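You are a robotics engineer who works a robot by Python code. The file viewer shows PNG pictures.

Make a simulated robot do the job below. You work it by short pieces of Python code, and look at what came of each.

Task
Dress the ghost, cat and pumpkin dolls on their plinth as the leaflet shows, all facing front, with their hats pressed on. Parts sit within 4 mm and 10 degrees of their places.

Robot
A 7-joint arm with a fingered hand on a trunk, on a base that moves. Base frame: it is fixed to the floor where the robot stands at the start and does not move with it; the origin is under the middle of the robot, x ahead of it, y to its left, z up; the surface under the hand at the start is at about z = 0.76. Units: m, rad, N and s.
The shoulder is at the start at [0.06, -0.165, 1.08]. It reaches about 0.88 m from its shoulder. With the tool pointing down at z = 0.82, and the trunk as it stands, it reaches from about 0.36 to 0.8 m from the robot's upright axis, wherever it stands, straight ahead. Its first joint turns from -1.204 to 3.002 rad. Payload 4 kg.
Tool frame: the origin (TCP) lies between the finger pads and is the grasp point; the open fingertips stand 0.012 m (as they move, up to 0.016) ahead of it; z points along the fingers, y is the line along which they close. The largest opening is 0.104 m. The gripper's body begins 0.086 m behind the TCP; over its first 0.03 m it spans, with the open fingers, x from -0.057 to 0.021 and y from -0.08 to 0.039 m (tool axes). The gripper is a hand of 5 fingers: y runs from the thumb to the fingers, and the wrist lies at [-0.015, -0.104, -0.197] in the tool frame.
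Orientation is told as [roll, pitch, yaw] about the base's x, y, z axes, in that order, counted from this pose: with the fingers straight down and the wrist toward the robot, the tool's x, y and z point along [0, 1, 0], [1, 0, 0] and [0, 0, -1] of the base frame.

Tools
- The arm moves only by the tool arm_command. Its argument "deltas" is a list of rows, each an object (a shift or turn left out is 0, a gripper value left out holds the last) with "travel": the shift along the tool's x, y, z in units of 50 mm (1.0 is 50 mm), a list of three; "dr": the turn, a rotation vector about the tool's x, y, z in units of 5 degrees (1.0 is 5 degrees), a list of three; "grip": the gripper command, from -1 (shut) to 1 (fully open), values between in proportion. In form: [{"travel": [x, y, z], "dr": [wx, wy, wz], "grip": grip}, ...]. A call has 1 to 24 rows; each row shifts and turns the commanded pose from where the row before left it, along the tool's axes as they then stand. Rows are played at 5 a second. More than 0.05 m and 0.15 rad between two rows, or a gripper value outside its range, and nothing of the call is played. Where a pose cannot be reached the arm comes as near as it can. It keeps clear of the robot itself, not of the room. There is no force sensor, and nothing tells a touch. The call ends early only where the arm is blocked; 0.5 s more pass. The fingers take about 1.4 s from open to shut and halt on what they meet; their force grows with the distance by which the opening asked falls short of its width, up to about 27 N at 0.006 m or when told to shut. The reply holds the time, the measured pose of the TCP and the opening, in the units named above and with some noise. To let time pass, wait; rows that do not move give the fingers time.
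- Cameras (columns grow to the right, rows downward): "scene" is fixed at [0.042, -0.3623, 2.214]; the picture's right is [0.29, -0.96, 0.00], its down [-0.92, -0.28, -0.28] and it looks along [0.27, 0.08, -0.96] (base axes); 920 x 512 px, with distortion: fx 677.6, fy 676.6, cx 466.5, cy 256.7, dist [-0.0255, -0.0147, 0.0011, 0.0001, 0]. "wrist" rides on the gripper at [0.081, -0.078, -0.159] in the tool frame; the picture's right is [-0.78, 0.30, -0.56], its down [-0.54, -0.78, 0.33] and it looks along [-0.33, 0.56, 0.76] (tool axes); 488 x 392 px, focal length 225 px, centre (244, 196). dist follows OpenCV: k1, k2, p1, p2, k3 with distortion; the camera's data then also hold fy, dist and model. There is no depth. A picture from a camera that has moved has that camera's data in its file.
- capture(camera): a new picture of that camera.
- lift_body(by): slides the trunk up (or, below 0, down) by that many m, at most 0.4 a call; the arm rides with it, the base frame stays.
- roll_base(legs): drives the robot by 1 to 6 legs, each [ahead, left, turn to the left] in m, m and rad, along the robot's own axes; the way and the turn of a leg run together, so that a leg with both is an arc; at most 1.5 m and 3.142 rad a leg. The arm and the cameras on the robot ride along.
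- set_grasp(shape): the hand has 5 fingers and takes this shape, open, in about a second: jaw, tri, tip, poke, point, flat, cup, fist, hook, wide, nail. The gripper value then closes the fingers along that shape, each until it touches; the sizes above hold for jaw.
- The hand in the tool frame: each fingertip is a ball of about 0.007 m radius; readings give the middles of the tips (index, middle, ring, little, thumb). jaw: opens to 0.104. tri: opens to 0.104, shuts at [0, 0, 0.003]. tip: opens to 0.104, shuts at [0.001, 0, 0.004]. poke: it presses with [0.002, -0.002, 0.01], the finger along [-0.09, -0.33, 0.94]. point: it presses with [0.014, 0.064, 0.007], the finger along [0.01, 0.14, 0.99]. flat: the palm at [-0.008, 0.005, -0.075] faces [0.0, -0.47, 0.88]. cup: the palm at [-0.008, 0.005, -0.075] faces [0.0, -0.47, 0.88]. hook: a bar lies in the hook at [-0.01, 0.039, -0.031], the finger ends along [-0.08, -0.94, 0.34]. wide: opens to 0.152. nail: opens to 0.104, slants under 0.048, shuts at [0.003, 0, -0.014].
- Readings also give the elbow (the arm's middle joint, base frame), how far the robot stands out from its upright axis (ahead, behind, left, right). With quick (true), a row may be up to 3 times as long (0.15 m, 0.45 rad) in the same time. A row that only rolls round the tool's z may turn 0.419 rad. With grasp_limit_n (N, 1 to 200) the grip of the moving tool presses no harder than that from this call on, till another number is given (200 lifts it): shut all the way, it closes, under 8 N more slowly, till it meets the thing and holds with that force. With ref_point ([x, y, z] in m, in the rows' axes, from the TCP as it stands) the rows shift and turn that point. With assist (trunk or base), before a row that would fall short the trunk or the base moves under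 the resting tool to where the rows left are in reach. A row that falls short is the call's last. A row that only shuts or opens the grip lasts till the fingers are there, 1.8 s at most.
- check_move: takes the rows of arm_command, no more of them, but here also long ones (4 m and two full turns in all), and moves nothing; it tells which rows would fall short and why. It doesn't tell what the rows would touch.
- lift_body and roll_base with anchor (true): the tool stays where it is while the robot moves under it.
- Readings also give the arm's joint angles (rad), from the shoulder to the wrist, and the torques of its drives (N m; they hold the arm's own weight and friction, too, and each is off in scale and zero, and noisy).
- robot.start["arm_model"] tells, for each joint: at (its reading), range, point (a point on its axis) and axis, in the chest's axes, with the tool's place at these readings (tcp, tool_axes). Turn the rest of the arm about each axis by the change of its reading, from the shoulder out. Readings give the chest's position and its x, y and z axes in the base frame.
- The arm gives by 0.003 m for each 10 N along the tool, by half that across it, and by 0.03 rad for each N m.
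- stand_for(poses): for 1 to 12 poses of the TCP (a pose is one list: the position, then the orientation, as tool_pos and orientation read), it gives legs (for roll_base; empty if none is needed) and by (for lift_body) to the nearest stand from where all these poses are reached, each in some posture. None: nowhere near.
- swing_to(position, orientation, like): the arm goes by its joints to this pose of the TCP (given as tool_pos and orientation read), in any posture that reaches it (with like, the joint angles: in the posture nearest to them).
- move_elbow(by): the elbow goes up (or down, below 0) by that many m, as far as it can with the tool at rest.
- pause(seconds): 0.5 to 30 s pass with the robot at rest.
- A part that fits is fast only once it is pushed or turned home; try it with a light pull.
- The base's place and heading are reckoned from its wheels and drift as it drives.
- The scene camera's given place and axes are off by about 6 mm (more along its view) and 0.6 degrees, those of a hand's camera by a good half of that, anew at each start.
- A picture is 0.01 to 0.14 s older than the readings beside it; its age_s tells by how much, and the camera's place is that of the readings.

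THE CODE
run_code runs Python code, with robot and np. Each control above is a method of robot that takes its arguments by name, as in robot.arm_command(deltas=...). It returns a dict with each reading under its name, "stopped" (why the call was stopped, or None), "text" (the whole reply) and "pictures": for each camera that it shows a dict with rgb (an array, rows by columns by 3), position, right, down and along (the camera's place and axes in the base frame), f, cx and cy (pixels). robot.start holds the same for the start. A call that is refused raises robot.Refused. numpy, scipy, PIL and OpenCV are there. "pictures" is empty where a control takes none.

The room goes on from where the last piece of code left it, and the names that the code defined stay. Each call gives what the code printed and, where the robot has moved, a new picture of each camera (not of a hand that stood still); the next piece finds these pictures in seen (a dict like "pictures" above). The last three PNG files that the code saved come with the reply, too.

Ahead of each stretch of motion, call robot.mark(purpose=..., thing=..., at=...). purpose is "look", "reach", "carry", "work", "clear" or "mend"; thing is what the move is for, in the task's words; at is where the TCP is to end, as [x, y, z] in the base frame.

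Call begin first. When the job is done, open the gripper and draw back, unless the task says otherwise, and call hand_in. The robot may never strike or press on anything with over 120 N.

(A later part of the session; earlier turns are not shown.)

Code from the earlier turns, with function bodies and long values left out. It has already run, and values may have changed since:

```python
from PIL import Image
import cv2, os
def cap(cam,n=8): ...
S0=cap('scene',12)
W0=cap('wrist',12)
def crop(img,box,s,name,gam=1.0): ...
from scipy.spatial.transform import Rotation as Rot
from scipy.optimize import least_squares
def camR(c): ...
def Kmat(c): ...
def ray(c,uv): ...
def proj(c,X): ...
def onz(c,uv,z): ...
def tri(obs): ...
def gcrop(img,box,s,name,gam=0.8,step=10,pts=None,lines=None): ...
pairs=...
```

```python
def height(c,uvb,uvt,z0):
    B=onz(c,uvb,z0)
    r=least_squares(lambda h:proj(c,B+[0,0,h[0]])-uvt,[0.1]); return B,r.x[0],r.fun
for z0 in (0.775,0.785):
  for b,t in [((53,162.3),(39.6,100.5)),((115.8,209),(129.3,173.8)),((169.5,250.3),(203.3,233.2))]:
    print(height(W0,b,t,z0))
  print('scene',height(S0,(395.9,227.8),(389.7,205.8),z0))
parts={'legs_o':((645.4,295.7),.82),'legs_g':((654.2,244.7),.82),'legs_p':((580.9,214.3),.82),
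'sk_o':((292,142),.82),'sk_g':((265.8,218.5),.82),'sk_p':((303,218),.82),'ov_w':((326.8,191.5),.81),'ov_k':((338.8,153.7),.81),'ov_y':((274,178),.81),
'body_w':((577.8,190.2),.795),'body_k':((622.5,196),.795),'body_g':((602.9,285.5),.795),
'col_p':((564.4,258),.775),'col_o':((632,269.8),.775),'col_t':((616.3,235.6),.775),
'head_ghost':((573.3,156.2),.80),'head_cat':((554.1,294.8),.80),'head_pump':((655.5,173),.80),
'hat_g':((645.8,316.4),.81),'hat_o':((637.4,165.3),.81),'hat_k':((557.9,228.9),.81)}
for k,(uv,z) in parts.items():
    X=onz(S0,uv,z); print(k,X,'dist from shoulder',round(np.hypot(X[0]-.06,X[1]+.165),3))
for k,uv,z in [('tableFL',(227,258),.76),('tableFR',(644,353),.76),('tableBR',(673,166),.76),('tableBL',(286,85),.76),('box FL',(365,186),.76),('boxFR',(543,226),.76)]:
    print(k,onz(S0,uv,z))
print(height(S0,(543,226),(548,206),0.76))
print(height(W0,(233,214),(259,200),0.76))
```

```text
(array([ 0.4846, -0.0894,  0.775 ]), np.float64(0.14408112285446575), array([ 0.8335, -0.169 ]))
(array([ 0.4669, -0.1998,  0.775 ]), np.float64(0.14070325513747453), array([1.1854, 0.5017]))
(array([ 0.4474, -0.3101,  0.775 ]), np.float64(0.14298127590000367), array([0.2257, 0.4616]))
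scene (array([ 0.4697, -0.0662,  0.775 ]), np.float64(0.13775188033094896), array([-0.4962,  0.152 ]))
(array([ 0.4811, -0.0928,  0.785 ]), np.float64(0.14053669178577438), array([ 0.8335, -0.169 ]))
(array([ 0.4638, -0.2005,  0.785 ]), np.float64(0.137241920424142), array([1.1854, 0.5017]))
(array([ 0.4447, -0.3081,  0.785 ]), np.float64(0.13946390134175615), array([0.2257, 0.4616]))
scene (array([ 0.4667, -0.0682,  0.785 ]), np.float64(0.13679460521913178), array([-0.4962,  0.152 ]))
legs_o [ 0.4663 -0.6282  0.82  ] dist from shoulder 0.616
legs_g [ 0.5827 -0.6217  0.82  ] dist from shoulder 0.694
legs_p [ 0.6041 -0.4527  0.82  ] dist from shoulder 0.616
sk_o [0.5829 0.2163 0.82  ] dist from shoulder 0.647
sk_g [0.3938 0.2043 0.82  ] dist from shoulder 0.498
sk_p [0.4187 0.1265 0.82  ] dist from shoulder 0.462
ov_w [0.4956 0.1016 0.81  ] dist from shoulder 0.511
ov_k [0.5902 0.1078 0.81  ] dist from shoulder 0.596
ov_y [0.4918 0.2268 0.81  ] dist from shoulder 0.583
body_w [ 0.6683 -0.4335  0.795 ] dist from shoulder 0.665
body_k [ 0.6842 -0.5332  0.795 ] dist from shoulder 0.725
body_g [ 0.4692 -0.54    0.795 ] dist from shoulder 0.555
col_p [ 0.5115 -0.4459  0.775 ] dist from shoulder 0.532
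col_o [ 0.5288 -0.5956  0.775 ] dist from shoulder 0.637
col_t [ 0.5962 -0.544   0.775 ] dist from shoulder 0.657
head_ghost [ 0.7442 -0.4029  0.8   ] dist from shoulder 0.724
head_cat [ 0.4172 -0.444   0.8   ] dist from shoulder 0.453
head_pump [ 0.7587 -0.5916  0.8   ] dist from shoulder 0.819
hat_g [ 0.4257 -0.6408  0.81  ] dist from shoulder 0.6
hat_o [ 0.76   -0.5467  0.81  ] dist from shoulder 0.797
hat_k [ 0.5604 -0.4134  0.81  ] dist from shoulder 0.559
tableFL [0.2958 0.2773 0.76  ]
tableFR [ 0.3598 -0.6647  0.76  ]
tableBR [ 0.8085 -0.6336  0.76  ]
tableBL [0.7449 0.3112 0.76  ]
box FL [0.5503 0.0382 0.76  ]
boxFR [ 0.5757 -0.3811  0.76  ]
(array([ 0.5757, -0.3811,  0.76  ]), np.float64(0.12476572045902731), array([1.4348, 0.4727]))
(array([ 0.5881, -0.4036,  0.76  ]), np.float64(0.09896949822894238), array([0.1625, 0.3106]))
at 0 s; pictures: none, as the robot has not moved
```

```python
AM=robot.start['arm_model']
q0=np.array(AM['at']); QR=np.array(AM['range']); AP=np.array(AM['point']); AX=np.array(AM['axis']); AX/=np.linalg.norm(AX,axis=1)[:,None]
T0R=np.array(AM['tool_axes']).T; T0p=np.array(AM['tcp'])
def rotm(ax,t):
    x,y,z=ax; c,s=np.cos(t),np.sin(t); C=1-c
    return np.array([[c+x*x*C,x*y*C-z*s,x*z*C+y*s],[y*x*C+z*s,c+y*y*C,y*z*C-x*s],[z*x*C-y*s,z*y*C+x*s,c+z*z*C]])
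def fk(q):
    R=np.eye(3);t=np.zeros(3);pts=[];axs=[]
    for i in range(7):
        pts.append(R@AP[i]+t); axs.append(R@AX[i])
        Ri=rotm(AX[i],q[i]-q0[i]); t=t+R@(AP[i]-Ri@AP[i]); R=R@Ri
    return R@T0p+t,R@T0R,np.array(pts),np.array(axs)
RB=np.array([[0,1,0],[1,0,0],[0,0,-1.]]).T
def ori2R(o): return Rot.from_euler('xyz',o).as_matrix()@RB
def R2ori(R): return Rot.from_matrix(R@RB.T).as_euler('xyz')
def Rz(d): return rotm([0,0,1],np.radians(d))
def pose(yaw,tilt=0,pitch=0):
    # tilt: about tool y so that 'up' leans to tool +x ; pitch: about tool x
    return Rz(yaw)@rotm([1,0,0],np.radians(tilt))@rotm([0,1,0],np.radians(pitch))@RB
print('up in tool',pose(0,27).T@[0,0,1])
def ik(p,R,chest,qi,it=60):
    q=np.array(qi,float); mid=QR.mean(1); half=(QR[:,1]-QR[:,0])/2
    for k in range(it):
        P,Rr,pts,axs=fk(q); e=np.r_[p-chest-P,0.3*Rot.from_matrix(R@Rr.T).as_rotvec()]
        J=np.r_[np.cross(axs,P-pts).T,0.3*axs.T]
        Ji=J.T@np.linalg.inv(J@J.T+1e-4*np.eye(6))
        g=-((q-mid)/half)**5*0.15 if k<it-10 else np.zeros(7)
        dq=Ji@e+(np.eye(7)-Ji@J)@g
        m=np.abs(dq).max()
        if m>0.3: dq*=0.3/m
        q=np.clip(q+dq,QR[:,0]+.02,QR[:,1]-.02)
    return q,np.linalg.norm(e)
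print([np.std([p[k] for p in W0['all']],0) for k in ('position','along')])
print(height(W0,(303,306),(318.5,304.9),0.765),height(S0,(641,300),(645.4,295.7),0.765))
print(height(W0,(305,325.5),(317.5,327.1),0.765),height(W0,(245,224.7),(254.1,221.1),0.765))
chest=np.array([0.0005,-0.0036,1.0797])
def sweep(p,tilt,chest):
    out={}
    for sgn in (1,-1):
        q=q0.copy()
        for y in range(0,sgn*226,sgn*15):
            q,e=ik(np.array(p),pose(y,tilt),chest,q,40); out[y]=(e<1e-3,q)
    return out
for name,p in [('pegL',(.48,-.09,.83)),('pegR',(.445,-.31,.83)),('pegMhi',(.465,-.2,.98)),('legs_g',(.595,-.635,.81)),('legs_p',(.615,-.465,.81)),('pump',(.77,-.6,.79))]:
  for ch in (chest,chest+[0.05,-0.12,0]):
    o=sweep(p,25,ch); print(name,ch[:2],[y for y in sorted(o) if o[y][0]])
```

```text
up in tool [ 0.454  0.    -0.891]
[array([0., 0., 0.]), array([0., 0., 0.])]
(array([ 0.4762, -0.6562,  0.765 ]), np.float64(0.045336409521464366), array([-0.1013,  1.9146])) (array([ 0.4708, -0.6316,  0.765 ]), np.float64(0.03951018957497287), array([0.1559, 0.1721]))
(array([ 0.4386, -0.6711,  0.765 ]), np.float64(0.035790427684549875), array([-0.0188,  0.1349])) (array([ 0.5784, -0.4392,  0.765 ]), np.float64(0.03530831112172287), array([-0.0809, -0.1925]))
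pegL [ 0.0005 -0.0036] [-30, -15, 0, 15, 30, 45, 60, 75]
pegL [ 0.0505 -0.1236] [30]
pegR [ 0.0005 -0.0036] [-75, -60, -45, -30, -15, 0, 15, 30, 45, 60, 75, 90, 105, 120, 135, 150, 165, 180, 195, 210, 225]
pegR [ 0.0505 -0.1236] [0, 15, 30, 45, 60, 75, 90, 105, 120, 135, 150, 165, 180, 195, 210, 225]
pegMhi [ 0.0005 -0.0036] [-75, -60, -45, -30, -15, 0, 15, 30, 45, 60, 75, 90, 105, 120, 135]
pegMhi [ 0.0505 -0.1236] [0, 15, 30, 45, 60, 75, 90, 105, 120]
legs_g [ 0.0005 -0.0036] [-135, -120, -105, -90, -75, -60, -45]
legs_g [ 0.0505 -0.1236] [-180, -165, -150, -135, -120, -105, -90, -75, -60, -45, -30, -15, 0, 15]
legs_p [ 0.0005 -0.0036] [-150, -135, -120, -105, -90, -75, -60, -45, -30, -15, 0, 15]
legs_p [ 0.0505 -0.1236] [-30, -15, 0]
pump [ 0.0005 -0.0036] []
pump [ 0.0505 -0.1236] []
at 0 s; pictures: none, as the robot has not moved
```

```python
import time
t=time.time()
o=sweep((.48,-.09,.83),25,chest)
for y in (-120,-90,-60,-45,-30,0,45,90,120): 
    P,Rr,pts,axs=fk(o[y][1]); print(y,o[y][0],o[y][1].round(2),'elbow',(pts[3]+chest).round(2))
print(time.time()-t)
cur_p=np.array(robot.start['tool_pos']); cur_R=ori2R(robot.start['orientation'])
def rows_to(p0,R0,p1,R1,n):
    rv=Rot.from_matrix(R0.T@R1).as_rotvec()/n; rows=[];R=R0.copy()
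    for i in range(n):
        rows.append({'travel':(R.T@(np.array(p1)-p0)/n/0.05).tolist(),'dr':(np.degrees(rv)/5).tolist()}); R=R@Rot.from_rotvec(rv).as_matrix()
    return rows
for y in (-120,-90,-60,-30,60,120):
    r=robot.check_move(deltas=rows_to(cur_p,cur_R,(.48,-.09,.83),pose(y,25),12)); print(y,r['text'])
print(r)
```

```text
-120 False [-1.13  2.55  0.97  1.91  1.65 -1.69  2.98] elbow [ 0.33 -0.34  1.19]
-90 False [-1.13  2.55  1.09  2.1   1.27 -1.82  2.98] elbow [ 0.33 -0.34  1.2 ]
-60 False [-1.13  2.55  0.92  2.27  0.92 -1.53  2.98] elbow [ 0.33 -0.34  1.19]
-45 False [-1.13  2.54  0.79  2.32  0.75 -1.32  2.88] elbow [ 0.33 -0.34  1.19]
-30 True [-1.12  2.4   0.75  2.34  0.6  -1.11  2.62] elbow [ 0.3  -0.38  1.18]
0 True [-1.    2.26  0.59  2.23  0.55 -0.53  2.11] elbow [ 0.26 -0.42  1.19]
45 True [-0.93  2.5   0.36  1.86  0.24  0.4   1.98] elbow [ 0.29 -0.36  1.23]
90 False [-1.13  2.55  0.66  1.44 -0.18  1.1   1.83] elbow [ 0.33 -0.35  1.19]
120 False [-1.13  2.55  0.78  1.29 -0.36  1.44  1.57] elbow [ 0.33 -0.34  1.19]
0.5048975944519043
-120 would fall short: row 8, 9, 10, 11, 12 (row 8: joint 2, 7 at its end (1 is at the shoulder); short by 0.003 m and 0.035 rad; another posture of the arm reaches the last pose; with assist the robot looks for a place from which the rows are in reach)
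fingertips at the last pose, as now bent (base frame): [[0.455, -0.143, 0.83], [0.442, -0.136, 0.822], [0.427, -0.128, 0.818], [0.409, -0.115, 0.829], [0.509, -0.039, 0.828]]
-90 would fall short: row 10, 11, 12 (row 10: joint 1, 2, 7 at its end (1 is at the shoulder); short by 0.013 m and 0.07 rad; another posture of the arm reaches the last pose; with assist the robot looks for a place from which the rows are in reach)
fingertips at the last pose, as now bent (base frame): [[0.485, -0.147, 0.83], [0.47, -0.148, 0.822], [0.453, -0.148, 0.819], [0.432, -0.146, 0.829], [0.479, -0.03, 0.828]]
-60 would fall short: row 12 (row 12: joint 1, 2 at its end (1 is at the shoulder); short by 0.019 m and 0.07 rad; another posture of the arm reaches the last pose; with assist the robot looks for a place from which the rows are in reach)
fingertips at the last pose, as now bent (base frame): [[0.513, -0.136, 0.83], [0.501, -0.145, 0.822], [0.486, -0.153, 0.819], [0.467, -0.162, 0.83], [0.45, -0.038, 0.828]]
-30 every row is in reach
fingertips at the last pose, as now bent (base frame): [[0.532, -0.112, 0.831], [0.526, -0.126, 0.822], [0.517, -0.141, 0.819], [0.505, -0.158, 0.83], [0.428, -0.059, 0.829]]
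60 every row is in reach
fingertips at the last pose, as now bent (base frame): [[0.502, -0.036, 0.83], [0.515, -0.042, 0.822], [0.53, -0.051, 0.819], [0.548, -0.063, 0.83], [0.449, -0.14, 0.829]]
120 would fall short: row 11, 12 (row 11: joint 1, 2 at its end (1 is at the shoulder); short by 0.017 m and 0.122 rad; another posture of the arm reaches the last pose; with assist the robot looks for a place from which the rows are in reach)
fingertips at the last pose, as now bent (base frame): [[0.444, -0.042, 0.83], [0.456, -0.034, 0.822], [0.471, -0.025, 0.818], [0.491, -0.016, 0.829], [0.508, -0.141, 0.829]]
{'stopped': None, 'text': 'would fall short: row 11, 12 (row 11: joint 1, 2 at its end (1 is at the shoulder); short by 0.017 m and 0.122 rad; another posture of the arm reaches the last pose; with assist the robot looks for a place from which the rows are in reach)\nfingertips at the last pose, as now bent (base frame): [[0.444, -0.042, 0.83], [0.456, -0.034, 0.822], [0.471, -0.025, 0.818], [0.491, -0.016, 0.829], [0.508, -0.141, 0.829]]', 'would fall short': 'row 11, 12 (row 11: joint 1, 2 at its end (1 is at the shoulder); short by 0.017 m and 0.122 rad; another posture of the arm reaches the last pose; with assist the robot looks for a place from which the rows are in reach)', 'fingertips at the last pose, as now bent (base frame)': [[0.444, -0.042, 0.83], [0.456, -0.034, 0.822], [0.471, -0.025, 0.818], [0.491, -0.016, 0.829], [0.508, -0.141, 0.829]], 'pictures': {}}
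at 0 s; pictures: scene, wrist
```

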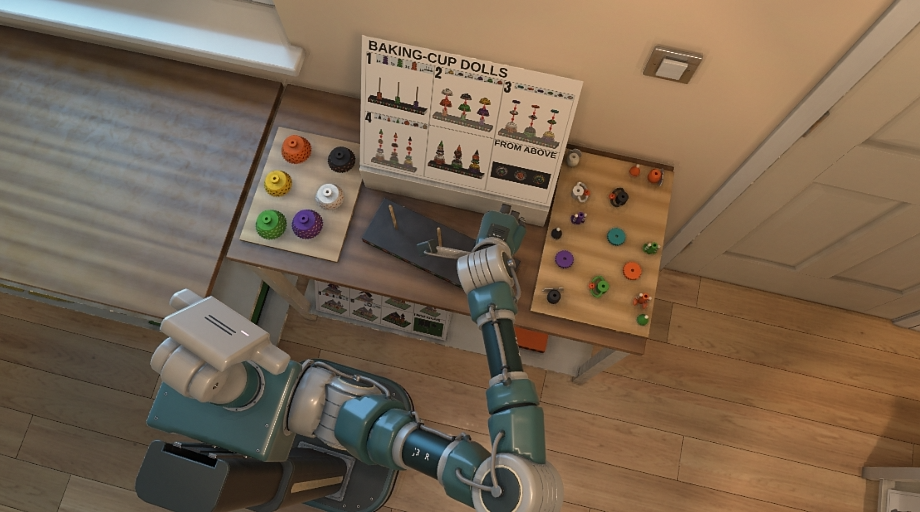

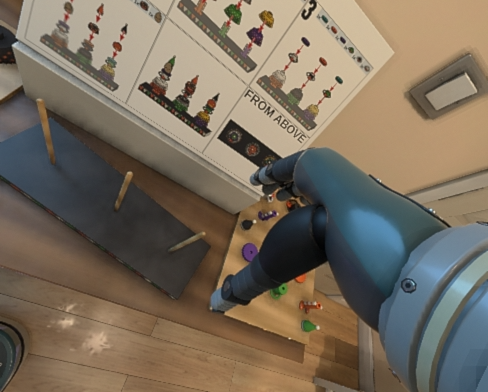

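```python
# batched FK / IK
def brot(ax,t):
    K=np.array([[0,-ax[2],ax[1]],[ax[2],0,-ax[0]],[-ax[1],ax[0],0]])
    return np.eye(3)+np.sin(t)[:,None,None]*K+(1-np.cos(t))[:,None,None]*(K@K)
def bfk(Q):
    n=len(Q);R=np.tile(np.eye(3),(n,1,1));t=np.zeros((n,3));pts=[];axs=[]
    for i in range(7):
        pts.append(R@AP[i]+t); axs.append(R@AX[i])
        Ri=brot(AX[i],Q[:,i]-q0[i]); t=t+np.einsum('nij,nj->ni',R,AP[i]-Ri@AP[i]); R=R@Ri
    return R@T0p+t,R@T0R,np.stack(pts,1),np.stack(axs,1)
def bik(Pt,Rt,Q,it=40,g0=0.15):
    Q=Q.copy(); mid=QR.mean(1); half=(QR[:,1]-QR[:,0])/2
    for k in range(it):
        P,Rr,pts,axs=bfk(Q); e=np.c_[Pt-P,0.3*Rot.from_matrix(Rt@Rr.transpose(0,2,1)).as_rotvec()]
        J=np.concatenate([np.cross(axs,P[:,None]-pts),0.3*axs],2).transpose(0,2,1)
        Ji=J.transpose(0,2,1)@np.linalg.inv(J@J.transpose(0,2,1)+2e-4*np.eye(6))
        g=-((Q-mid)/half)**5*g0*(k<it-8)
        dq=np.einsum('nij,nj->ni',Ji,e)+g-np.einsum('nij,nj->ni',Ji@J,g)
        dq*=np.minimum(1,0.4/np.abs(dq).max(1).clip(1e-9))[:,None]
        Q=np.clip(Q+dq,QR[:,0]+.03,QR[:,1]-.03)
    return Q,np.linalg.norm(e,axis=1),pts
rng=np.random.default_rng(0)
YAWS=np.arange(-180,180,15)
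def feas(p,tilt,ch,ns=14,pitch=0,hd=0):
    Rc=Rz(hd)
    Rt=np.repeat(np.array([Rc.T@pose(y,tilt,pitch) for y in YAWS]),ns,0); n=len(Rt)
    Q=rng.uniform(QR[:,0],QR[:,1],(n,7)); Q[:,0]=rng.uniform(-1,1.5,n); Q[:,2]=rng.uniform(-1.3,1.3,n); Q[:,1]=rng.uniform(0.5,2.4,n)
    Q,e,pts=bik(np.tile(Rc.T@(np.array(p)-ch),(n,1)),Rt,Q)
    ok=(e<1.5e-3)&(pts[:,3,2]+ch[2]>0.93)
    return ok.reshape(-1,ns).any(1),Q.reshape(-1,ns,7),ok.reshape(-1,ns),(pts[:,3]@Rc.T+ch).reshape(-1,ns,3)
def show(name,p,tilt,ch,**k):
    f=feas(p,tilt,ch,**k)[0]; print('%-8s'%name,''.join(('#' if a else '.')+('|' if i%6==5 else '') for i,a in enumerate(f)))
print('         -180   -90    0      90')
for ch in (chest,chest+[0,0,0.12],chest+[0.04,-0.12,0.0],chest+[0.04,-0.12,0.12]):
  print(ch)
  for name,p,tl in [('pegL',(.48,-.09,.82),25),('pegM',(.465,-.2,.82),25),('pegR',(.445,-.31,.82),25),('pegL hi',(.48,-.09,.98),25),('pegM hi',(.465,-.2,.98),25),('pegR hi',(.445,-.31,.98),25),('legs_g',(.595,-.645,.805),25),('legs_p',(.615,-.477,.805),25),('pump',(.77,-.617,.79),0),('sk_o',(.6,.195,.81),25)]:
    show(name,p,tl,ch)
```

```text
-180   -90    0      90
[ 0.0005 -0.0036  1.0797]
pegL     ##.###|######|#####.|######|
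pegM     ######|######|######|######|
pegR     ######|######|######|######|
pegL hi  ..####|######|######|####..|
pegM hi  ..####|######|######|####..|
pegR hi  .####.|######|######|#####.|
legs_g   ...###|#####.|......|......|
legs_p   ..####|######|##....|......|
pump     ......|......|......|......|
sk_o     ......|.#####|######|......|
[ 0.0005 -0.0036  1.1997]
pegL     ######|######|######|######|
pegM     ######|######|######|######|
pegR     ######|######|######|######|
pegL hi  ######|#.####|######|######|
pegM hi  ######|######|######|######|
pegR hi  ######|######|######|######|
legs_g   ....##|####..|......|......|
legs_p   ..####|######|#.....|......|
pump     ......|......|......|......|
sk_o     ......|..####|#####.|......|
[ 0.0405 -0.1236  1.0797]
pegL     ######|######|#.###.|.#####|
pegM     ######|####.#|######|######|
pegR     ######|#....#|######|######|
pegL hi  ..####|######|######|######|
pegM hi  ..####|####..|######|######|
pegR hi  ..#..#|#.....|######|######|
legs_g   ######|######|##....|......|
legs_p   ######|######|#####.|......|
pump     ......|..####|......|......|
sk_o     ......|....##|#####.|......|
[ 0.0405 -0.1236  1.1997]
pegL     ######|######|.#####|######|
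pegM     ######|#####.|######|######|
pegR     ##.###|.#.###|######|######|
pegL hi  ######|######|######|######|
pegM hi  ######|.##...|######|######|
pegR hi  ##.###|#.....|######|######|
legs_g   .#####|######|#.....|......|
legs_p   .#####|######|####..|......|
pump     ......|......|......|......|
sk_o     ......|.....#|####..|......|
at 0 s; pictures: none, as the robot has not moved
```

```python
robot.mark(purpose='reach',thing='orange legs',at=[0.476,-0.656,0.805])
r=robot.set_grasp(shape='tip'); print(r['text'])
LAST=r
W1=cap('wrist',10); S1=cap('scene',4)
print(W1['position'],W1['along'],W0['position'],W0['along'])
gcrop(W1['rgbf'],(170,110,420,340),4,'a.png')
gcrop(S1['rgbf'],(440,180,560,300),8,'b.png')
```

```text
clock: 0.9
tool_pos: [0.4201, -0.3099, 1.023]
orientation: [0.003, 0.003, -0.001]
width: 0.0982
shape: tip
fingertips: [[0.0003, 0.0578, 0.0025], [-0.0097, -0.0042, -0.042], [-0.0248, -0.0064, -0.0533], [-0.0367, -0.0094, -0.055], [0.0007, -0.0593, 0.0021]]
joint angles: [0.3, 2.169, -0.134, 2.218, 1.787, -0.838, 0.63]
joint torques: [6.2, 7.58, 6.08, -5.79, -0.32, 0.9, 0.0]
elbow: [0.0219, -0.4477, 1.265]
trunk travel left (down, up): [-0.575, 0.335]
robot x, y, heading: [-0.0023, -0.0031, 0.003]
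stands out: [0.486, 0.24, 0.24, 0.532]
chest position: [0.0004, -0.0036, 1.0797]
chest axes: [[1.0, 0.0, -0.0009], [0.0, 1.0, 0.0034], [0.0009, -0.0034, 1.0]]
[ 0.3402 -0.2287  1.1816] [ 0.5551 -0.3326 -0.7624] [ 0.3404 -0.2288  1.1815] [ 0.5558 -0.3333 -0.7616]
at 1 s; pictures: scene, wrist, a.png, b.png
```

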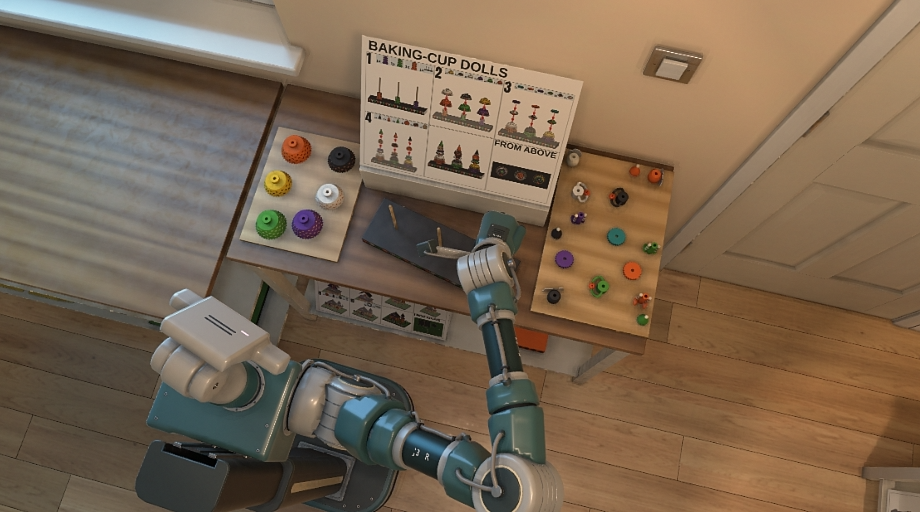

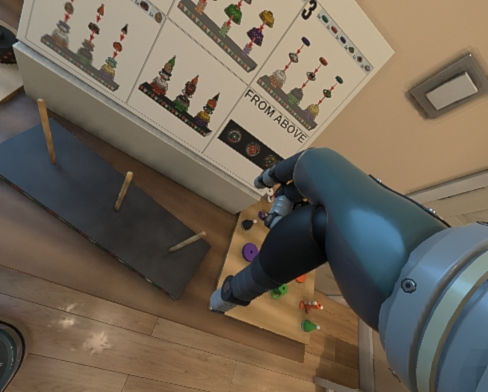

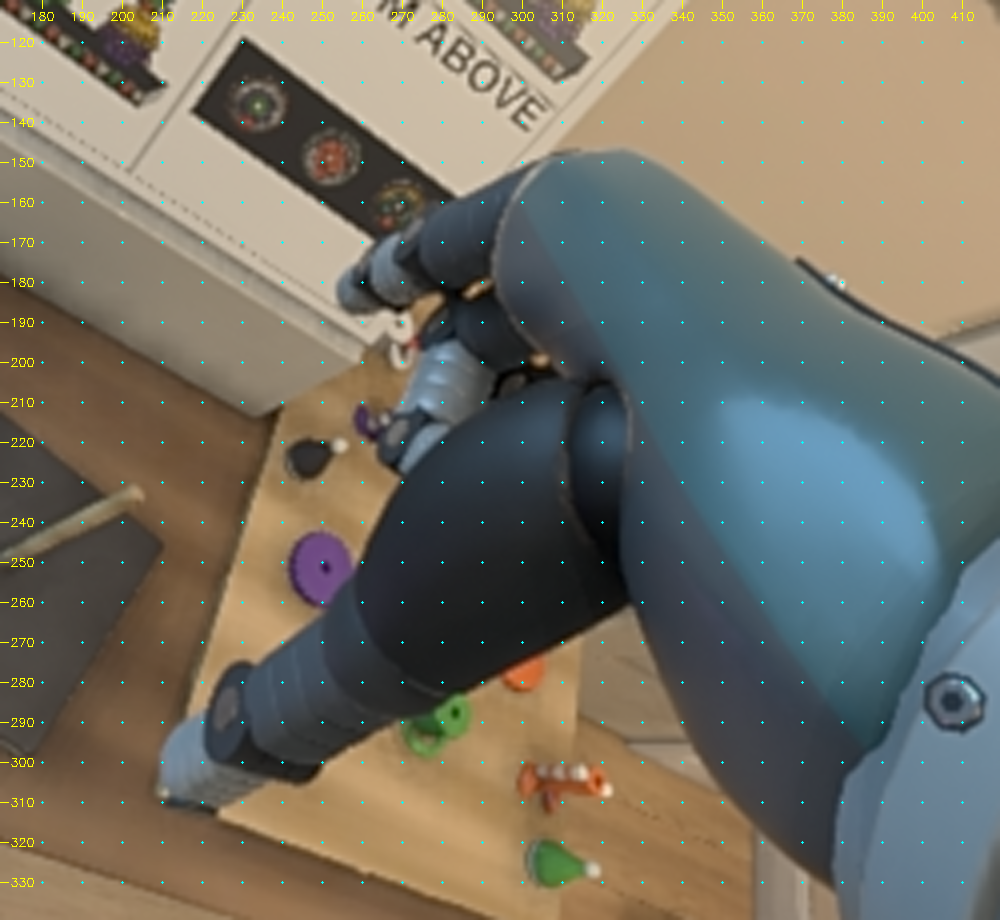

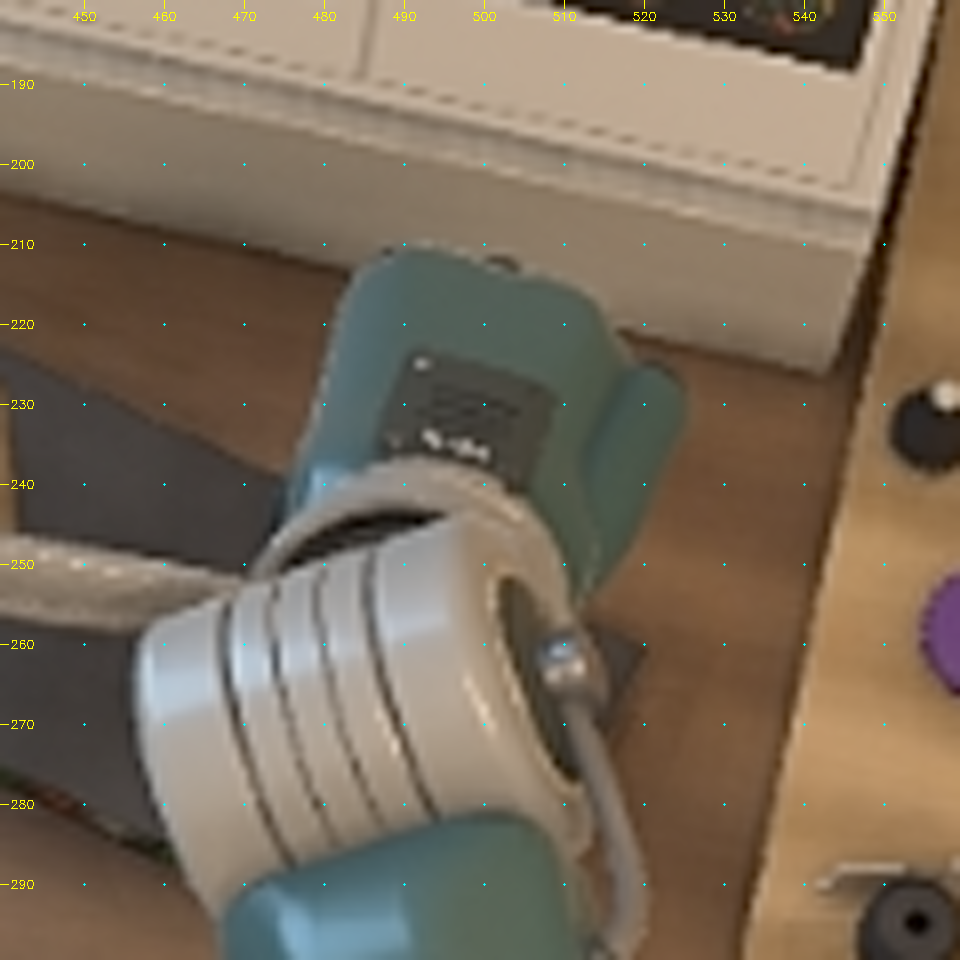

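```python
def sweepb(items,ch):
    # continuous sweeps from yaw0, both directions, batched
    n=len(items); res=[{} for i in items]
    for sgn in (1,-1):
        Q=np.tile(q0,(n,1)); alive=np.ones(n,bool)
        Pt=np.array([np.array(it[1])-ch for it in items])
        for s in range(0,16):
            Rt=np.array([pose(it[3]+sgn*15*s,it[2]) for it in items])
            Q,e,pts=bik(Pt,Rt,Q,it=60 if s==0 else 25,g0=0.25)
            alive&=e<2e-3
            for i in range(n):
                if alive[i]: res[i][items[i][3]+sgn*15*s]=Q[i].copy()
    return res
items=[('pegL',(.48,-.09,.82),25,15),('pegM',(.465,-.2,.82),25,15),('pegR',(.445,-.31,.82),25,15),('pegL hi',(.48,-.09,.98),25,15),('pegM hi',(.465,-.2,.98),25,15),('pegR hi',(.445,-.31,.98),25,15),('legs_o',(.476,-.656,.805),25,-60),('legs_g',(.595,-.645,.805),25,-75),('legs_p',(.615,-.477,.805),25,-60),('sk_o',(.6,.195,.81),25,0),('sk_g',(.41,.18,.81),25,0)]
for d in ([0,0,0],[0,0,0.1],[0,0,0.18],[0,-0.08,0.1],[0,-0.08,0.18],[0.04,-0.12,0.18],[-0.03,-0.15,0.12]):
    rs=sweepb(items,chest+d); print(d,[(it[0],(min(r),max(r)) if r else None) for it,r in zip(items,rs)])
```

```text
[0, 0, 0] [('pegL', (-15, 60)), ('pegM', (0, 45)), ('pegR', (-75, 240)), ('pegL hi', (-45, 75)), ('pegM hi', (-75, 120)), ('pegR hi', (-75, 90)), ('legs_o', (-180, -15)), ('legs_g', (-135, -30)), ('legs_p', (-90, -15)), ('sk_o', None), ('sk_g', None)]
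[0, 0, 0.1] [('pegL', None), ('pegM', (-120, 240)), ('pegR', (-150, 240)), ('pegL hi', (-45, 45)), ('pegM hi', (-60, 75)), ('pegR hi', (-75, 120)), ('legs_o', (-165, -15)), ('legs_g', (-120, -45)), ('legs_p', None), ('sk_o', None), ('sk_g', None)]
[0, 0, 0.18] [('pegL', None), ('pegM', (-135, 240)), ('pegR', (-165, 240)), ('pegL hi', (0, 60)), ('pegM hi', (-15, 30)), ('pegR hi', (-75, 240)), ('legs_o', (-150, -30)), ('legs_g', (-105, -60)), ('legs_p', (-135, -15)), ('sk_o', None), ('sk_g', None)]
[0, -0.08, 0.1] [('pegL', None), ('pegM', None), ('pegR', (-135, 240)), ('pegL hi', (-15, 15)), ('pegM hi', (-60, 60)), ('pegR hi', (-60, 240)), ('legs_o', (-180, 15)), ('legs_g', (-135, -15)), ('legs_p', None), ('sk_o', None), ('sk_g', None)]
[0, -0.08, 0.18] [('pegL', None), ('pegM', None), ('pegR', (-150, 240)), ('pegL hi', None), ('pegM hi', (-15, 60)), ('pegR hi', (-60, 240)), ('legs_o', (-165, 0)), ('legs_g', (-135, -30)), ('legs_p', None), ('sk_o', None), ('sk_g', None)]
[0.04, -0.12, 0.18] [('pegL', None), ('pegM', None), ('pegR', (-135, 240)), ('pegL hi', None), ('pegM hi', (0, 75)), ('pegR hi', (-15, 240)), ('legs_o', (-195, 15)), ('legs_g', (-150, -15)), ('legs_p', None), ('sk_o', None), ('sk_g', None)]
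[-0.03, -0.15, 0.12] [('pegL', None), ('pegM', None), ('pegR', None), ('pegL hi', None), ('pegM hi', (-30, 15)), ('pegR hi', (-60, 60)), ('legs_o', (-180, 15)), ('legs_g', None), ('legs_p', None), ('sk_o', None), ('sk_g', None)]
at 1 s; pictures: none, as the robot has not moved
```

```python
def bik(Pt,Rt,Q,it=40,g0=0.05,qref=None,chz=None):
    Q=Q.copy(); mid=QR.mean(1); half=(QR[:,1]-QR[:,0])/2
    for k in range(it):
        P,Rr,pts,axs=bfk(Q); e=np.c_[Pt-P,0.3*Rot.from_matrix(Rt@Rr.transpose(0,2,1)).as_rotvec()]
        J=np.concatenate([np.cross(axs,P[:,None]-pts),0.3*axs],2).transpose(0,2,1)
        Ji=J.transpose(0,2,1)@np.linalg.inv(J@J.transpose(0,2,1)+1e-4*np.eye(6))
        g=-((Q-mid)/half)**7*g0*6
        if qref is not None: g=g+g0*(qref-Q)*np.array([1,1,1,0,0,0,0])
        g=g*(k<it-6)
        dq=np.einsum('nij,nj->ni',Ji,e)+g-np.einsum('nij,nj->ni',Ji@J,g)
        dq*=np.minimum(1,0.4/np.abs(dq).max(1).clip(1e-9))[:,None]
        Q=np.clip(Q+dq,QR[:,0]+.03,QR[:,1]-.03)
    return Q,np.linalg.norm(e,axis=1),pts
for name,p,y in [('pegM',(.465,-.2,.82),0),('pegM hi',(.465,-.2,.98),0),('legs_o',(.476,-.656,.805),-30),('sk_o',(.6,.195,.81),0)]:
  for ch in (chest,chest+[0,0,.12]):
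    n=60; Q=rng.uniform(QR[:,0],QR[:,1],(n,7)); 
    Q,e,pts=bik(np.tile(np.array(p)-ch,(n,1)),np.tile(pose(y,25),(n,1,1)),Q,80)
    ok=(e<1e-3)&(Q[:,1]<1.6)
    print(name,ch[2]); s=set()
    for q,pt in zip(Q[ok],pts[ok]):
        key=tuple(np.round(q/0.9))
        if key not in s and len(s)<6: s.add(key); print('   ',q.round(2),(pt[3]+ch).round(2))
```

```text
pegM 1.0797
    [ 0.32  1.32 -0.49  2.18 -2.05  0.83 -2.21] [ 0.11 -0.49  1.  ]
    [ 0.08  0.92 -0.03  2.18  1.02 -1.21  0.69] [ 0.1  -0.43  0.88]
    [ 0.86  1.42 -1.11  2.18  1.09 -0.69  1.04] [ 0.12 -0.5   1.04]
    [ 1.18  1.44 -1.46  2.18  1.08 -0.65  1.08] [ 0.12 -0.5   1.06]
    [ 2.07 -0.3   2.43  2.18  2.15  1.3   1.3 ] [ 0.35 -0.08  1.22]
    [ 0.65  1.4  -0.89  2.18 -2.05  0.73 -2.13] [ 0.11 -0.5   1.03]
pegM 1.1997
    [ 1.7  -0.29  2.44  2.01  2.42  1.37  1.22] [ 0.39 -0.08  1.23]
    [ 0.09  1.1  -0.49  2.01  0.88 -0.69  0.81] [ 0.09 -0.46  1.04]
    [-0.07  0.4   0.15  2.01  0.78 -1.27  0.2 ] [ 0.06 -0.3   0.89]
    [ 0.11 -0.12  0.52  2.01 -2.65  1.62  2.88] [ 0.11 -0.14  0.87]
    [ 0.46  1.26 -0.98  2.01  0.8  -0.53  1.07] [ 0.12 -0.48  1.1 ]
    [ 0.91  1.3  -1.5   2.01  0.68 -0.43  1.3 ] [ 0.15 -0.49  1.14]
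pegM hi 1.0797
    [ 2.53 -0.36  2.36  2.2  -1.45 -1.21 -1.49] [ 0.26 -0.06  1.34]
    [ 1.71  1.45 -1.47  2.2  -1.62  1.02 -2.19] [ 0.12 -0.5   1.09]
    [ 0.82  1.33 -0.48  2.2  -1.7   1.21 -2.21] [ 0.14 -0.49  1.03]
    [ 1.62  1.45 -1.38  2.2   1.52 -1.03  0.95] [ 0.12 -0.5   1.09]
    [ 1.17  1.42 -0.89  2.2   1.49 -1.1   0.95] [ 0.13 -0.5   1.07]
    [ 0.99  1.39 -0.69  2.2  -1.67  1.14 -2.2 ] [ 0.13 -0.5   1.05]
pegM hi 1.1997
    [ 2.19 -0.32  2.4   2.21 -1.1  -1.28 -1.77] [ 0.33 -0.07  1.38]
    [ 1.01  1.45 -1.14  2.21 -1.94  0.77 -2.13] [ 0.11 -0.5   1.18]
    [ 2.2  -0.31  2.42  2.21  2.04  1.26  1.36] [ 0.33 -0.07  1.38]
    [ 0.21  1.16 -0.17  2.21  1.15 -1.1   0.84] [ 0.11 -0.48  1.07]
    [ 1.33  1.46 -1.48  2.21 -1.94  0.73 -2.11] [ 0.12 -0.5   1.19]
    [ 1.17  1.46 -1.32  2.21  1.21 -0.75  1.02] [ 0.11 -0.5   1.18]
legs_o 1.0797
    [ 0.2   1.07  0.43  0.98  1.3  -1.18 -0.11] [ 0.11 -0.47  0.93]
    [1.63 0.66 2.03 0.98 2.04 1.29 1.98] [ 0.32 -0.39  1.09]
    [ 0.84  1.53 -1.17  0.98  2.35 -0.7  -0.26] [ 0.09 -0.5   1.07]
    [ 1.24  0.58  1.6   0.98 -0.49 -1.55 -0.92] [ 0.32 -0.37  0.99]
    [ 0.44  0.85  0.72  0.98  0.85 -1.42 -0.24] [ 0.16 -0.43  0.89]
    [ 0.08  1.22  0.22  0.98  1.6  -1.01 -0.08] [ 0.09 -0.49  0.97]
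legs_o 1.1997
    [ 1.36  1.26 -2.42  0.71 -2.76 -0.62 -0.98] [ 0.17 -0.48  1.16]
    [ 0.92  0.63  1.62  0.71 -0.19 -1.33 -0.9 ] [ 0.27 -0.38  1.04]
    [ 0.94  1.32 -1.65  0.71 -0.17  0.61  2.41] [ 0.14 -0.49  1.14]
    [ 0.25  1.12 -0.15  0.71  1.84 -0.82 -0.38] [ 0.12 -0.47  1.06]
    [1.23 0.71 2.15 0.71 2.3  1.2  2.  ] [ 0.29 -0.4   1.11]
    [ 0.39  1.24 -0.65  0.71  2.29 -0.7  -0.48] [ 0.12 -0.48  1.1 ]
sk_o 1.0797
    [ 1.53  0.15 -1.81  1.46 -2.29  0.87 -1.33] [ 0.4  -0.2   1.06]
    [ 1.25  0.17 -1.43  1.46  0.68 -1.08  1.55] [ 0.38 -0.2   0.98]
    [ 1.5   0.16 -1.77  1.46 -2.31  0.9  -1.36] [ 0.4  -0.2   1.05]
    [ 0.98  0.07 -1.06  1.46  0.47 -1.24  1.27] [ 0.35 -0.17  0.9 ]
    [ 1.15  0.15 -1.31  1.46  0.61 -1.14  1.46] [ 0.37 -0.2   0.95]
    [ 0.92  0.04 -0.99  1.46  0.42 -1.27  1.21] [ 0.34 -0.16  0.88]
sk_o 1.1997
    [ 1.3   0.09 -1.86  1.28 -2.52  0.74 -1.27] [ 0.39 -0.18  1.1 ]
    [ 1.    0.11 -1.41  1.28  0.46 -0.91  1.5 ] [ 0.35 -0.18  1.02]
    [ 0.88  0.08 -1.22  1.28  0.38 -0.96  1.35] [ 0.33 -0.17  0.99]
    [ 0.81  0.05 -1.11  1.28  0.33 -0.99  1.26] [ 0.31 -0.16  0.97]
at 1 s; pictures: none, as the robot has not moved
```

```python
QREF=np.array([0.5,0.9,-0.7,1.6,1.0,-0.8,0.7])
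def sweepb(items,ch):
    n=len(items); res=[{} for i in items]
    for sgn in (1,-1):
        Q=np.tile(QREF,(n,1)); alive=np.ones(n,bool)
        Pt=np.array([np.array(it[1])-ch for it in items])
        for s in range(0,20):
            Rt=np.array([pose(it[3]+sgn*10*s,it[2]) for it in items])
            Q,e,pts=bik(Pt,Rt,Q,it=60 if s==0 else 25,qref=QREF)
            alive&=e<2e-3
            for i in range(n):
                if alive[i]: res[i][items[i][3]+sgn*10*s]=(Q[i].copy(),pts[i,3]+ch)
    return res
items=[('pegL',(.48,-.09,.82),25,0),('pegM',(.465,-.2,.82),25,0),('pegR',(.445,-.31,.82),25,0),('pegL hi',(.48,-.09,.98),25,0),('pegM hi',(.465,-.2,.98),25,0),('pegR hi',(.445,-.31,.98),25,0),('legs_o',(.476,-.656,.805),25,-60),('legs_g',(.595,-.645,.805),25,-80),('legs_p',(.615,-.477,.805),25,-60),('sk_o',(.6,.195,.81),25,0),('sk_g',(.41,.18,.81),25,0)]
for d in ([0,0,0],[0,0,0.06],[0,0,0.12],[0,-0.08,0.06],[0,-0.08,0.12],[0.04,-0.12,0.1],[-0.03,-0.15,0.12]):
    rs=sweepb(items,chest+d); print(d,[(it[0],(min(r),max(r)) if r else None) for it,r in zip(items,rs)])
rs=sweepb(items,chest+[0,0,0.06])
for i in (1,4):
  for y in sorted(rs[i])[::3]: print(i,y,rs[i][y][0].round(2),rs[i][y][1].round(2))
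```

```text
[0, 0, 0] [('pegL', (-50, 190)), ('pegM', (-60, 190)), ('pegR', (-80, 130)), ('pegL hi', (-70, 120)), ('pegM hi', (-60, 110)), ('pegR hi', (-70, 80)), ('legs_o', (-180, -10)), ('legs_g', (-140, -30)), ('legs_p', (-160, 10)), ('sk_o', (-70, 70)), ('sk_g', (-40, 160))]
[0, 0, 0.06] [('pegL', (-100, 190)), ('pegM', (-70, 190)), ('pegR', (-90, 190)), ('pegL hi', (-60, 130)), ('pegM hi', (-60, 120)), ('pegR hi', (-80, 100)), ('legs_o', (-170, -10)), ('legs_g', (-130, -40)), ('legs_p', (-150, 10)), ('sk_o', (-60, 70)), ('sk_g', (-50, 150))]
[0, 0, 0.12] [('pegL', (-110, 190)), ('pegM', (-130, 190)), ('pegR', (-160, 190)), ('pegL hi', (-50, 150)), ('pegM hi', (-60, 140)), ('pegR hi', (-80, 110)), ('legs_o', (-160, -20)), ('legs_g', (-120, -50)), ('legs_p', (-150, 0)), ('sk_o', (-60, 60)), ('sk_g', (-60, 140))]
[0, -0.08, 0.06] [('pegL', (-90, 190)), ('pegM', (-110, 190)), ('pegR', (-70, 190)), ('pegL hi', (-60, 140)), ('pegM hi', (-60, 130)), ('pegR hi', (-40, 120)), ('legs_o', (-140, 20)), ('legs_g', (-150, -10)), ('legs_p', (-160, 30)), ('sk_o', (-40, 50)), ('sk_g', (-40, 120))]
[0, -0.08, 0.12] [('pegL', (-100, 190)), ('pegM', (-110, 190)), ('pegR', (-130, 190)), ('pegL hi', (-40, 150)), ('pegM hi', (-50, 160)), ('pegR hi', (-70, 140)), ('legs_o', (-180, 10)), ('legs_g', (-140, -20)), ('legs_p', (-150, 20)), ('sk_o', (-30, 40)), ('sk_g', (-40, 110))]
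[0.04, -0.12, 0.1] [('pegL', (-90, 190)), ('pegM', (-110, 190)), ('pegR', (-120, 190)), ('pegL hi', (-40, 160)), ('pegM hi', (0, 190)), ('pegR hi', (0, 190)), ('legs_o', (-140, 40)), ('legs_g', (-170, 10)), ('legs_p', (-170, 50)), ('sk_o', (-20, 50)), ('sk_g', (-30, 110))]
[-0.03, -0.15, 0.12] [('pegL', (-90, 130)), ('pegM', (-100, 190)), ('pegR', (-120, 190)), ('pegL hi', (-40, 130)), ('pegM hi', (-50, 140)), ('pegR hi', (-60, 140)), ('legs_o', (-180, 20)), ('legs_g', (-140, -10)), ('legs_p', (-140, 30)), ('sk_o', None), ('sk_g', (-20, 80))]
1 -70 [ 0.34  0.75 -0.7   2.27  0.04 -1.9   2.1 ] [ 0.16 -0.39  0.9 ]
1 -40 [ 0.3   1.08 -0.7   2.31  0.29 -1.33  1.87] [ 0.13 -0.46  0.98]
1 -10 [ 0.31  1.28 -0.69  2.18  0.7  -0.78  1.31] [ 0.11 -0.49  1.04]
1 20 [ 0.43  1.25 -0.71  1.95  1.5  -0.73  0.23] [ 0.12 -0.48  1.04]
1 50 [ 0.55  1.03 -0.63  1.67  1.78 -1.21 -0.44] [ 0.17 -0.45  0.99]
1 80 [ 0.82  0.87 -0.84  1.41  1.87 -1.57 -0.88] [ 0.24 -0.42  0.99]
1 110 [ 1.1   0.75 -1.21  1.23  1.94 -1.79 -1.29] [ 0.3  -0.38  1.03]
1 140 [ 1.3   0.63 -1.56  1.2   1.96 -1.9  -1.68] [ 0.34 -0.35  1.07]
1 170 [ 1.43  0.54 -1.8   1.31  1.86 -1.94 -2.02] [ 0.36 -0.32  1.09]
4 -60 [ 1.19  1.07 -1.1   2.42  0.77 -1.92  2.27] [ 0.23 -0.45  1.08]
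4 -30 [ 0.71  1.24 -0.57  2.41  0.88 -1.44  1.64] [ 0.15 -0.48  1.06]
4 0 [ 0.6   1.37 -0.48  2.22  1.33 -1.04  0.93] [ 0.12 -0.5   1.09]
4 30 [ 0.68  1.21 -0.47  1.96  1.75 -1.21  0.18] [ 0.15 -0.48  1.05]
4 60 [ 0.93  1.03 -0.64  1.68  1.95 -1.55 -0.33] [ 0.22 -0.45  1.04]
4 90 [ 1.23  0.9  -1.    1.45  2.11 -1.8  -0.78] [ 0.27 -0.42  1.08]
4 120 [ 1.51  0.77 -1.43  1.31  2.22 -1.97 -1.23] [ 0.32 -0.39  1.13]
at 1 s; pictures: none, as the robot has not moved
```

```python
robot.mark(purpose='reach',thing='orange legs',at=[0.476,-0.656,0.805])
r=robot.roll_base(legs=[[0.01,-0.10,0]]); print(r['text'])
r=robot.lift_body(by=0.05); print(r['text'])
LAST=r
W2=cap('wrist',10); S2=cap('scene',6)
gcrop(W2['rgbf'],(0,0,330,330),4,'a.png',step=20)
```

```text
clock: 2.6
tool_pos: [0.4281, -0.4129, 1.0224]
orientation: [0.005, 0.003, -0.002]
width: 0.0982
shape: tip
fingertips: [[0.0003, 0.0578, 0.0025], [-0.0094, -0.0043, -0.0475], [-0.0247, -0.0072, -0.0555], [-0.0372, -0.0075, -0.0609], [0.0002, -0.06, 0.0012]]
joint angles: [0.302, 2.169, -0.136, 2.217, 1.787, -0.838, 0.628]
joint torques: [5.86, 7.48, 6.38, -5.35, -0.27, 0.93, 0.08]
elbow: [0.0319, -0.5508, 1.2668]
trunk travel left (down, up): [-0.575, 0.335]
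robot x, y, heading: [0.0057, -0.099, -0.003]
stands out: [0.487, 0.24, 0.24, 0.532]
chest position: [0.0106, -0.104, 1.0789]
chest axes: [[1.0, -0.002, -0.0009], [0.002, 1.0, 0.0038], [0.0009, -0.0038, 1.0]]
clock: 3.9
tool_pos: [0.4281, -0.4133, 1.0729]
orientation: [0.005, 0.003, -0.002]
width: 0.0982
shape: tip
fingertips: [[0.0003, 0.0578, 0.0025], [-0.0094, -0.0043, -0.0475], [-0.0247, -0.0072, -0.0555], [-0.0372, -0.0075, -0.0609], [0.0002, -0.06, 0.0012]]
joint angles: [0.3, 2.169, -0.134, 2.215, 1.789, -0.838, 0.627]
joint torques: [6.79, 7.72, 6.29, -5.89, -0.2, 0.78, -0.01]
elbow: [0.0325, -0.5485, 1.3149]
trunk travel left (down, up): [-0.625, 0.285]
robot x, y, heading: [0.0057, -0.0995, -0.003]
stands out: [0.487, 0.24, 0.24, 0.532]
chest position: [0.0103, -0.1057, 1.1298]
chest axes: [[1.0, -0.0021, -0.0009], [0.0021, 1.0, 0.0036], [0.0009, -0.0036, 1.0]]
at 4 s; pictures: scene, wrist, a.png
```

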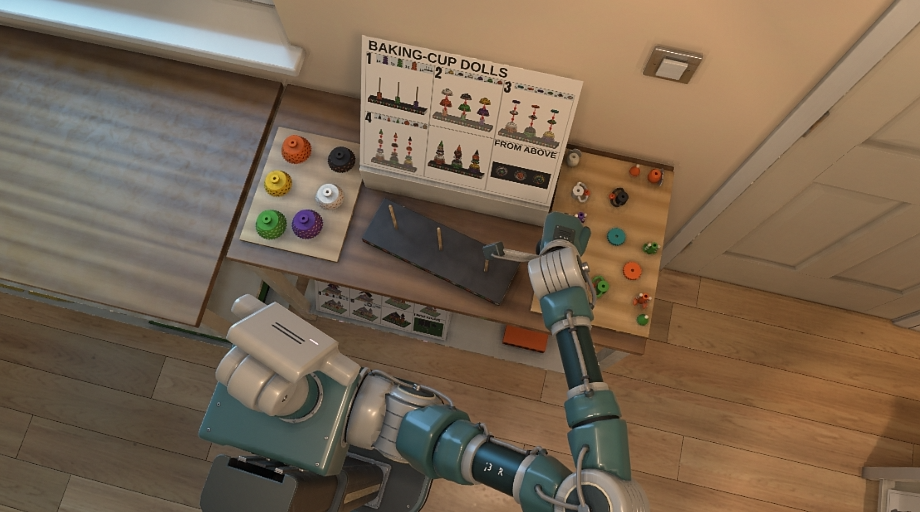

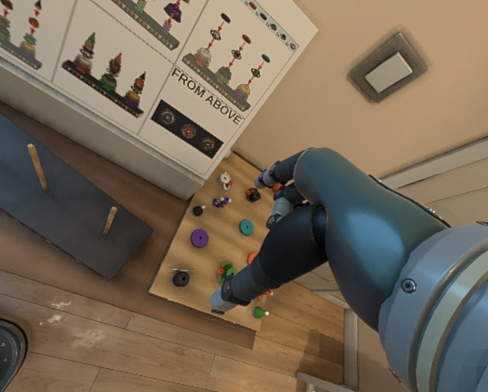

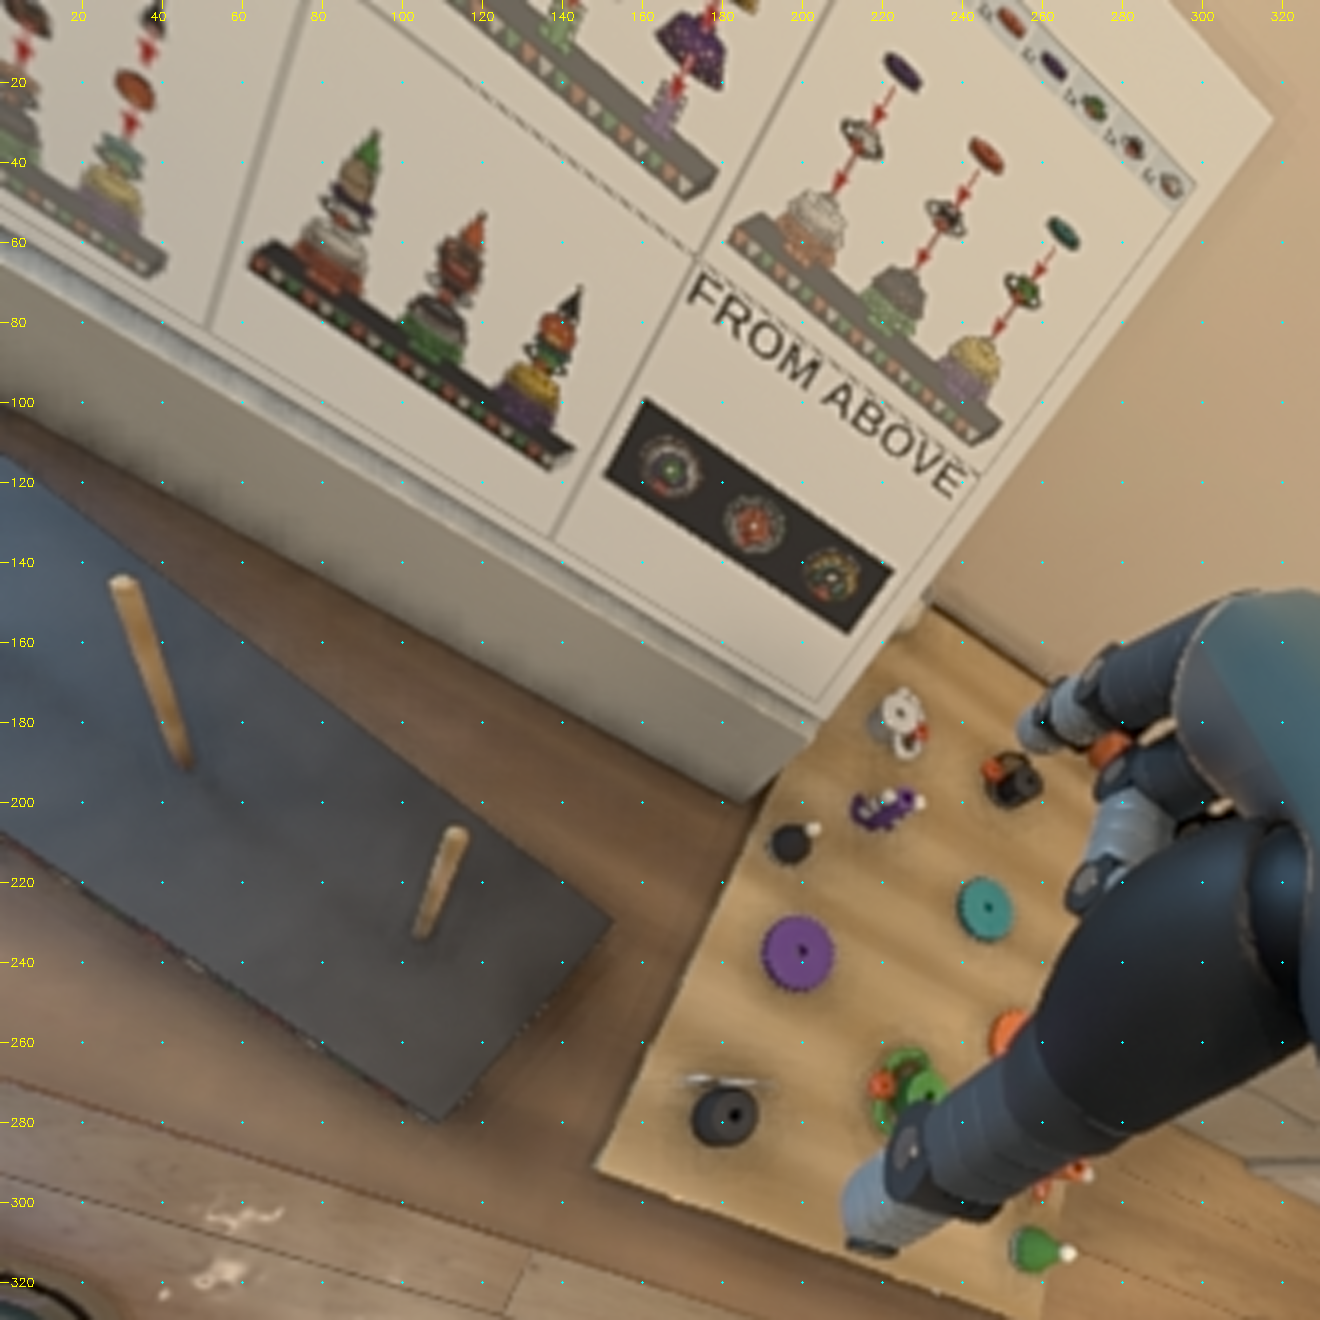

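```python
def chestT(r=None):
    r=r or LAST; return np.array(r['chest position']),np.array(r['chest axes']).T
def ik1(p,R,qi,qref=QREF,it=80,r=None):
    c,Rc=chestT(r); Q,e,pts=bik((Rc.T@(np.array(p)-c))[None],(Rc.T@R)[None],np.array(qi,float)[None],it,qref=qref); return Q[0],e[0],Rc@pts[0,3]+c
tp=np.array([0.465,-0.63,0.91]); tR=pose(-25,25)
q,e,el=ik1(tp,tR,QREF); print(q,e,el)
c,Rc=chestT(); qa=np.array(LAST['joint angles'])
for s in np.linspace(0,1,9):
    P,R,pts,_=fk(qa+(q-qa)*s); print((Rc@P+c).round(3),np.degrees(R2ori(Rc@R)).round(0),(Rc@pts[3]+c).round(2))
```

```text
[ 0.7148  1.8103 -1.0607  1.6161  2.0977 -0.5175  0.1673] 5.23084893012741e-13 [ 0.034  -0.6015  1.1841]
[ 0.427 -0.41   1.074] [ 0.  0. -0.] [ 0.03 -0.55  1.32]
[ 0.438 -0.438  1.067] [ 5. -1. -3.] [ 0.03 -0.56  1.3 ]
[ 0.448 -0.467  1.057] [10. -1. -7.] [ 0.02 -0.57  1.28]
[ 0.455 -0.496  1.041] [ 14.  -1. -10.] [ 0.02 -0.58  1.27]
[ 0.461 -0.526  1.022] [ 17.  -2. -13.] [ 0.02 -0.58  1.25]
[ 0.465 -0.554  0.999] [ 20.  -1. -16.] [ 0.02 -0.59  1.23]
[ 0.467 -0.581  0.972] [ 23.  -1. -19.] [ 0.02 -0.59  1.22]
[ 0.467 -0.606  0.942] [ 24.  -1. -22.] [ 0.03 -0.6   1.2 ]
[ 0.465 -0.63   0.91 ] [ 25.   0. -25.] [ 0.03 -0.6   1.18]
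at 4 s; pictures: none, as the robot has not moved
```

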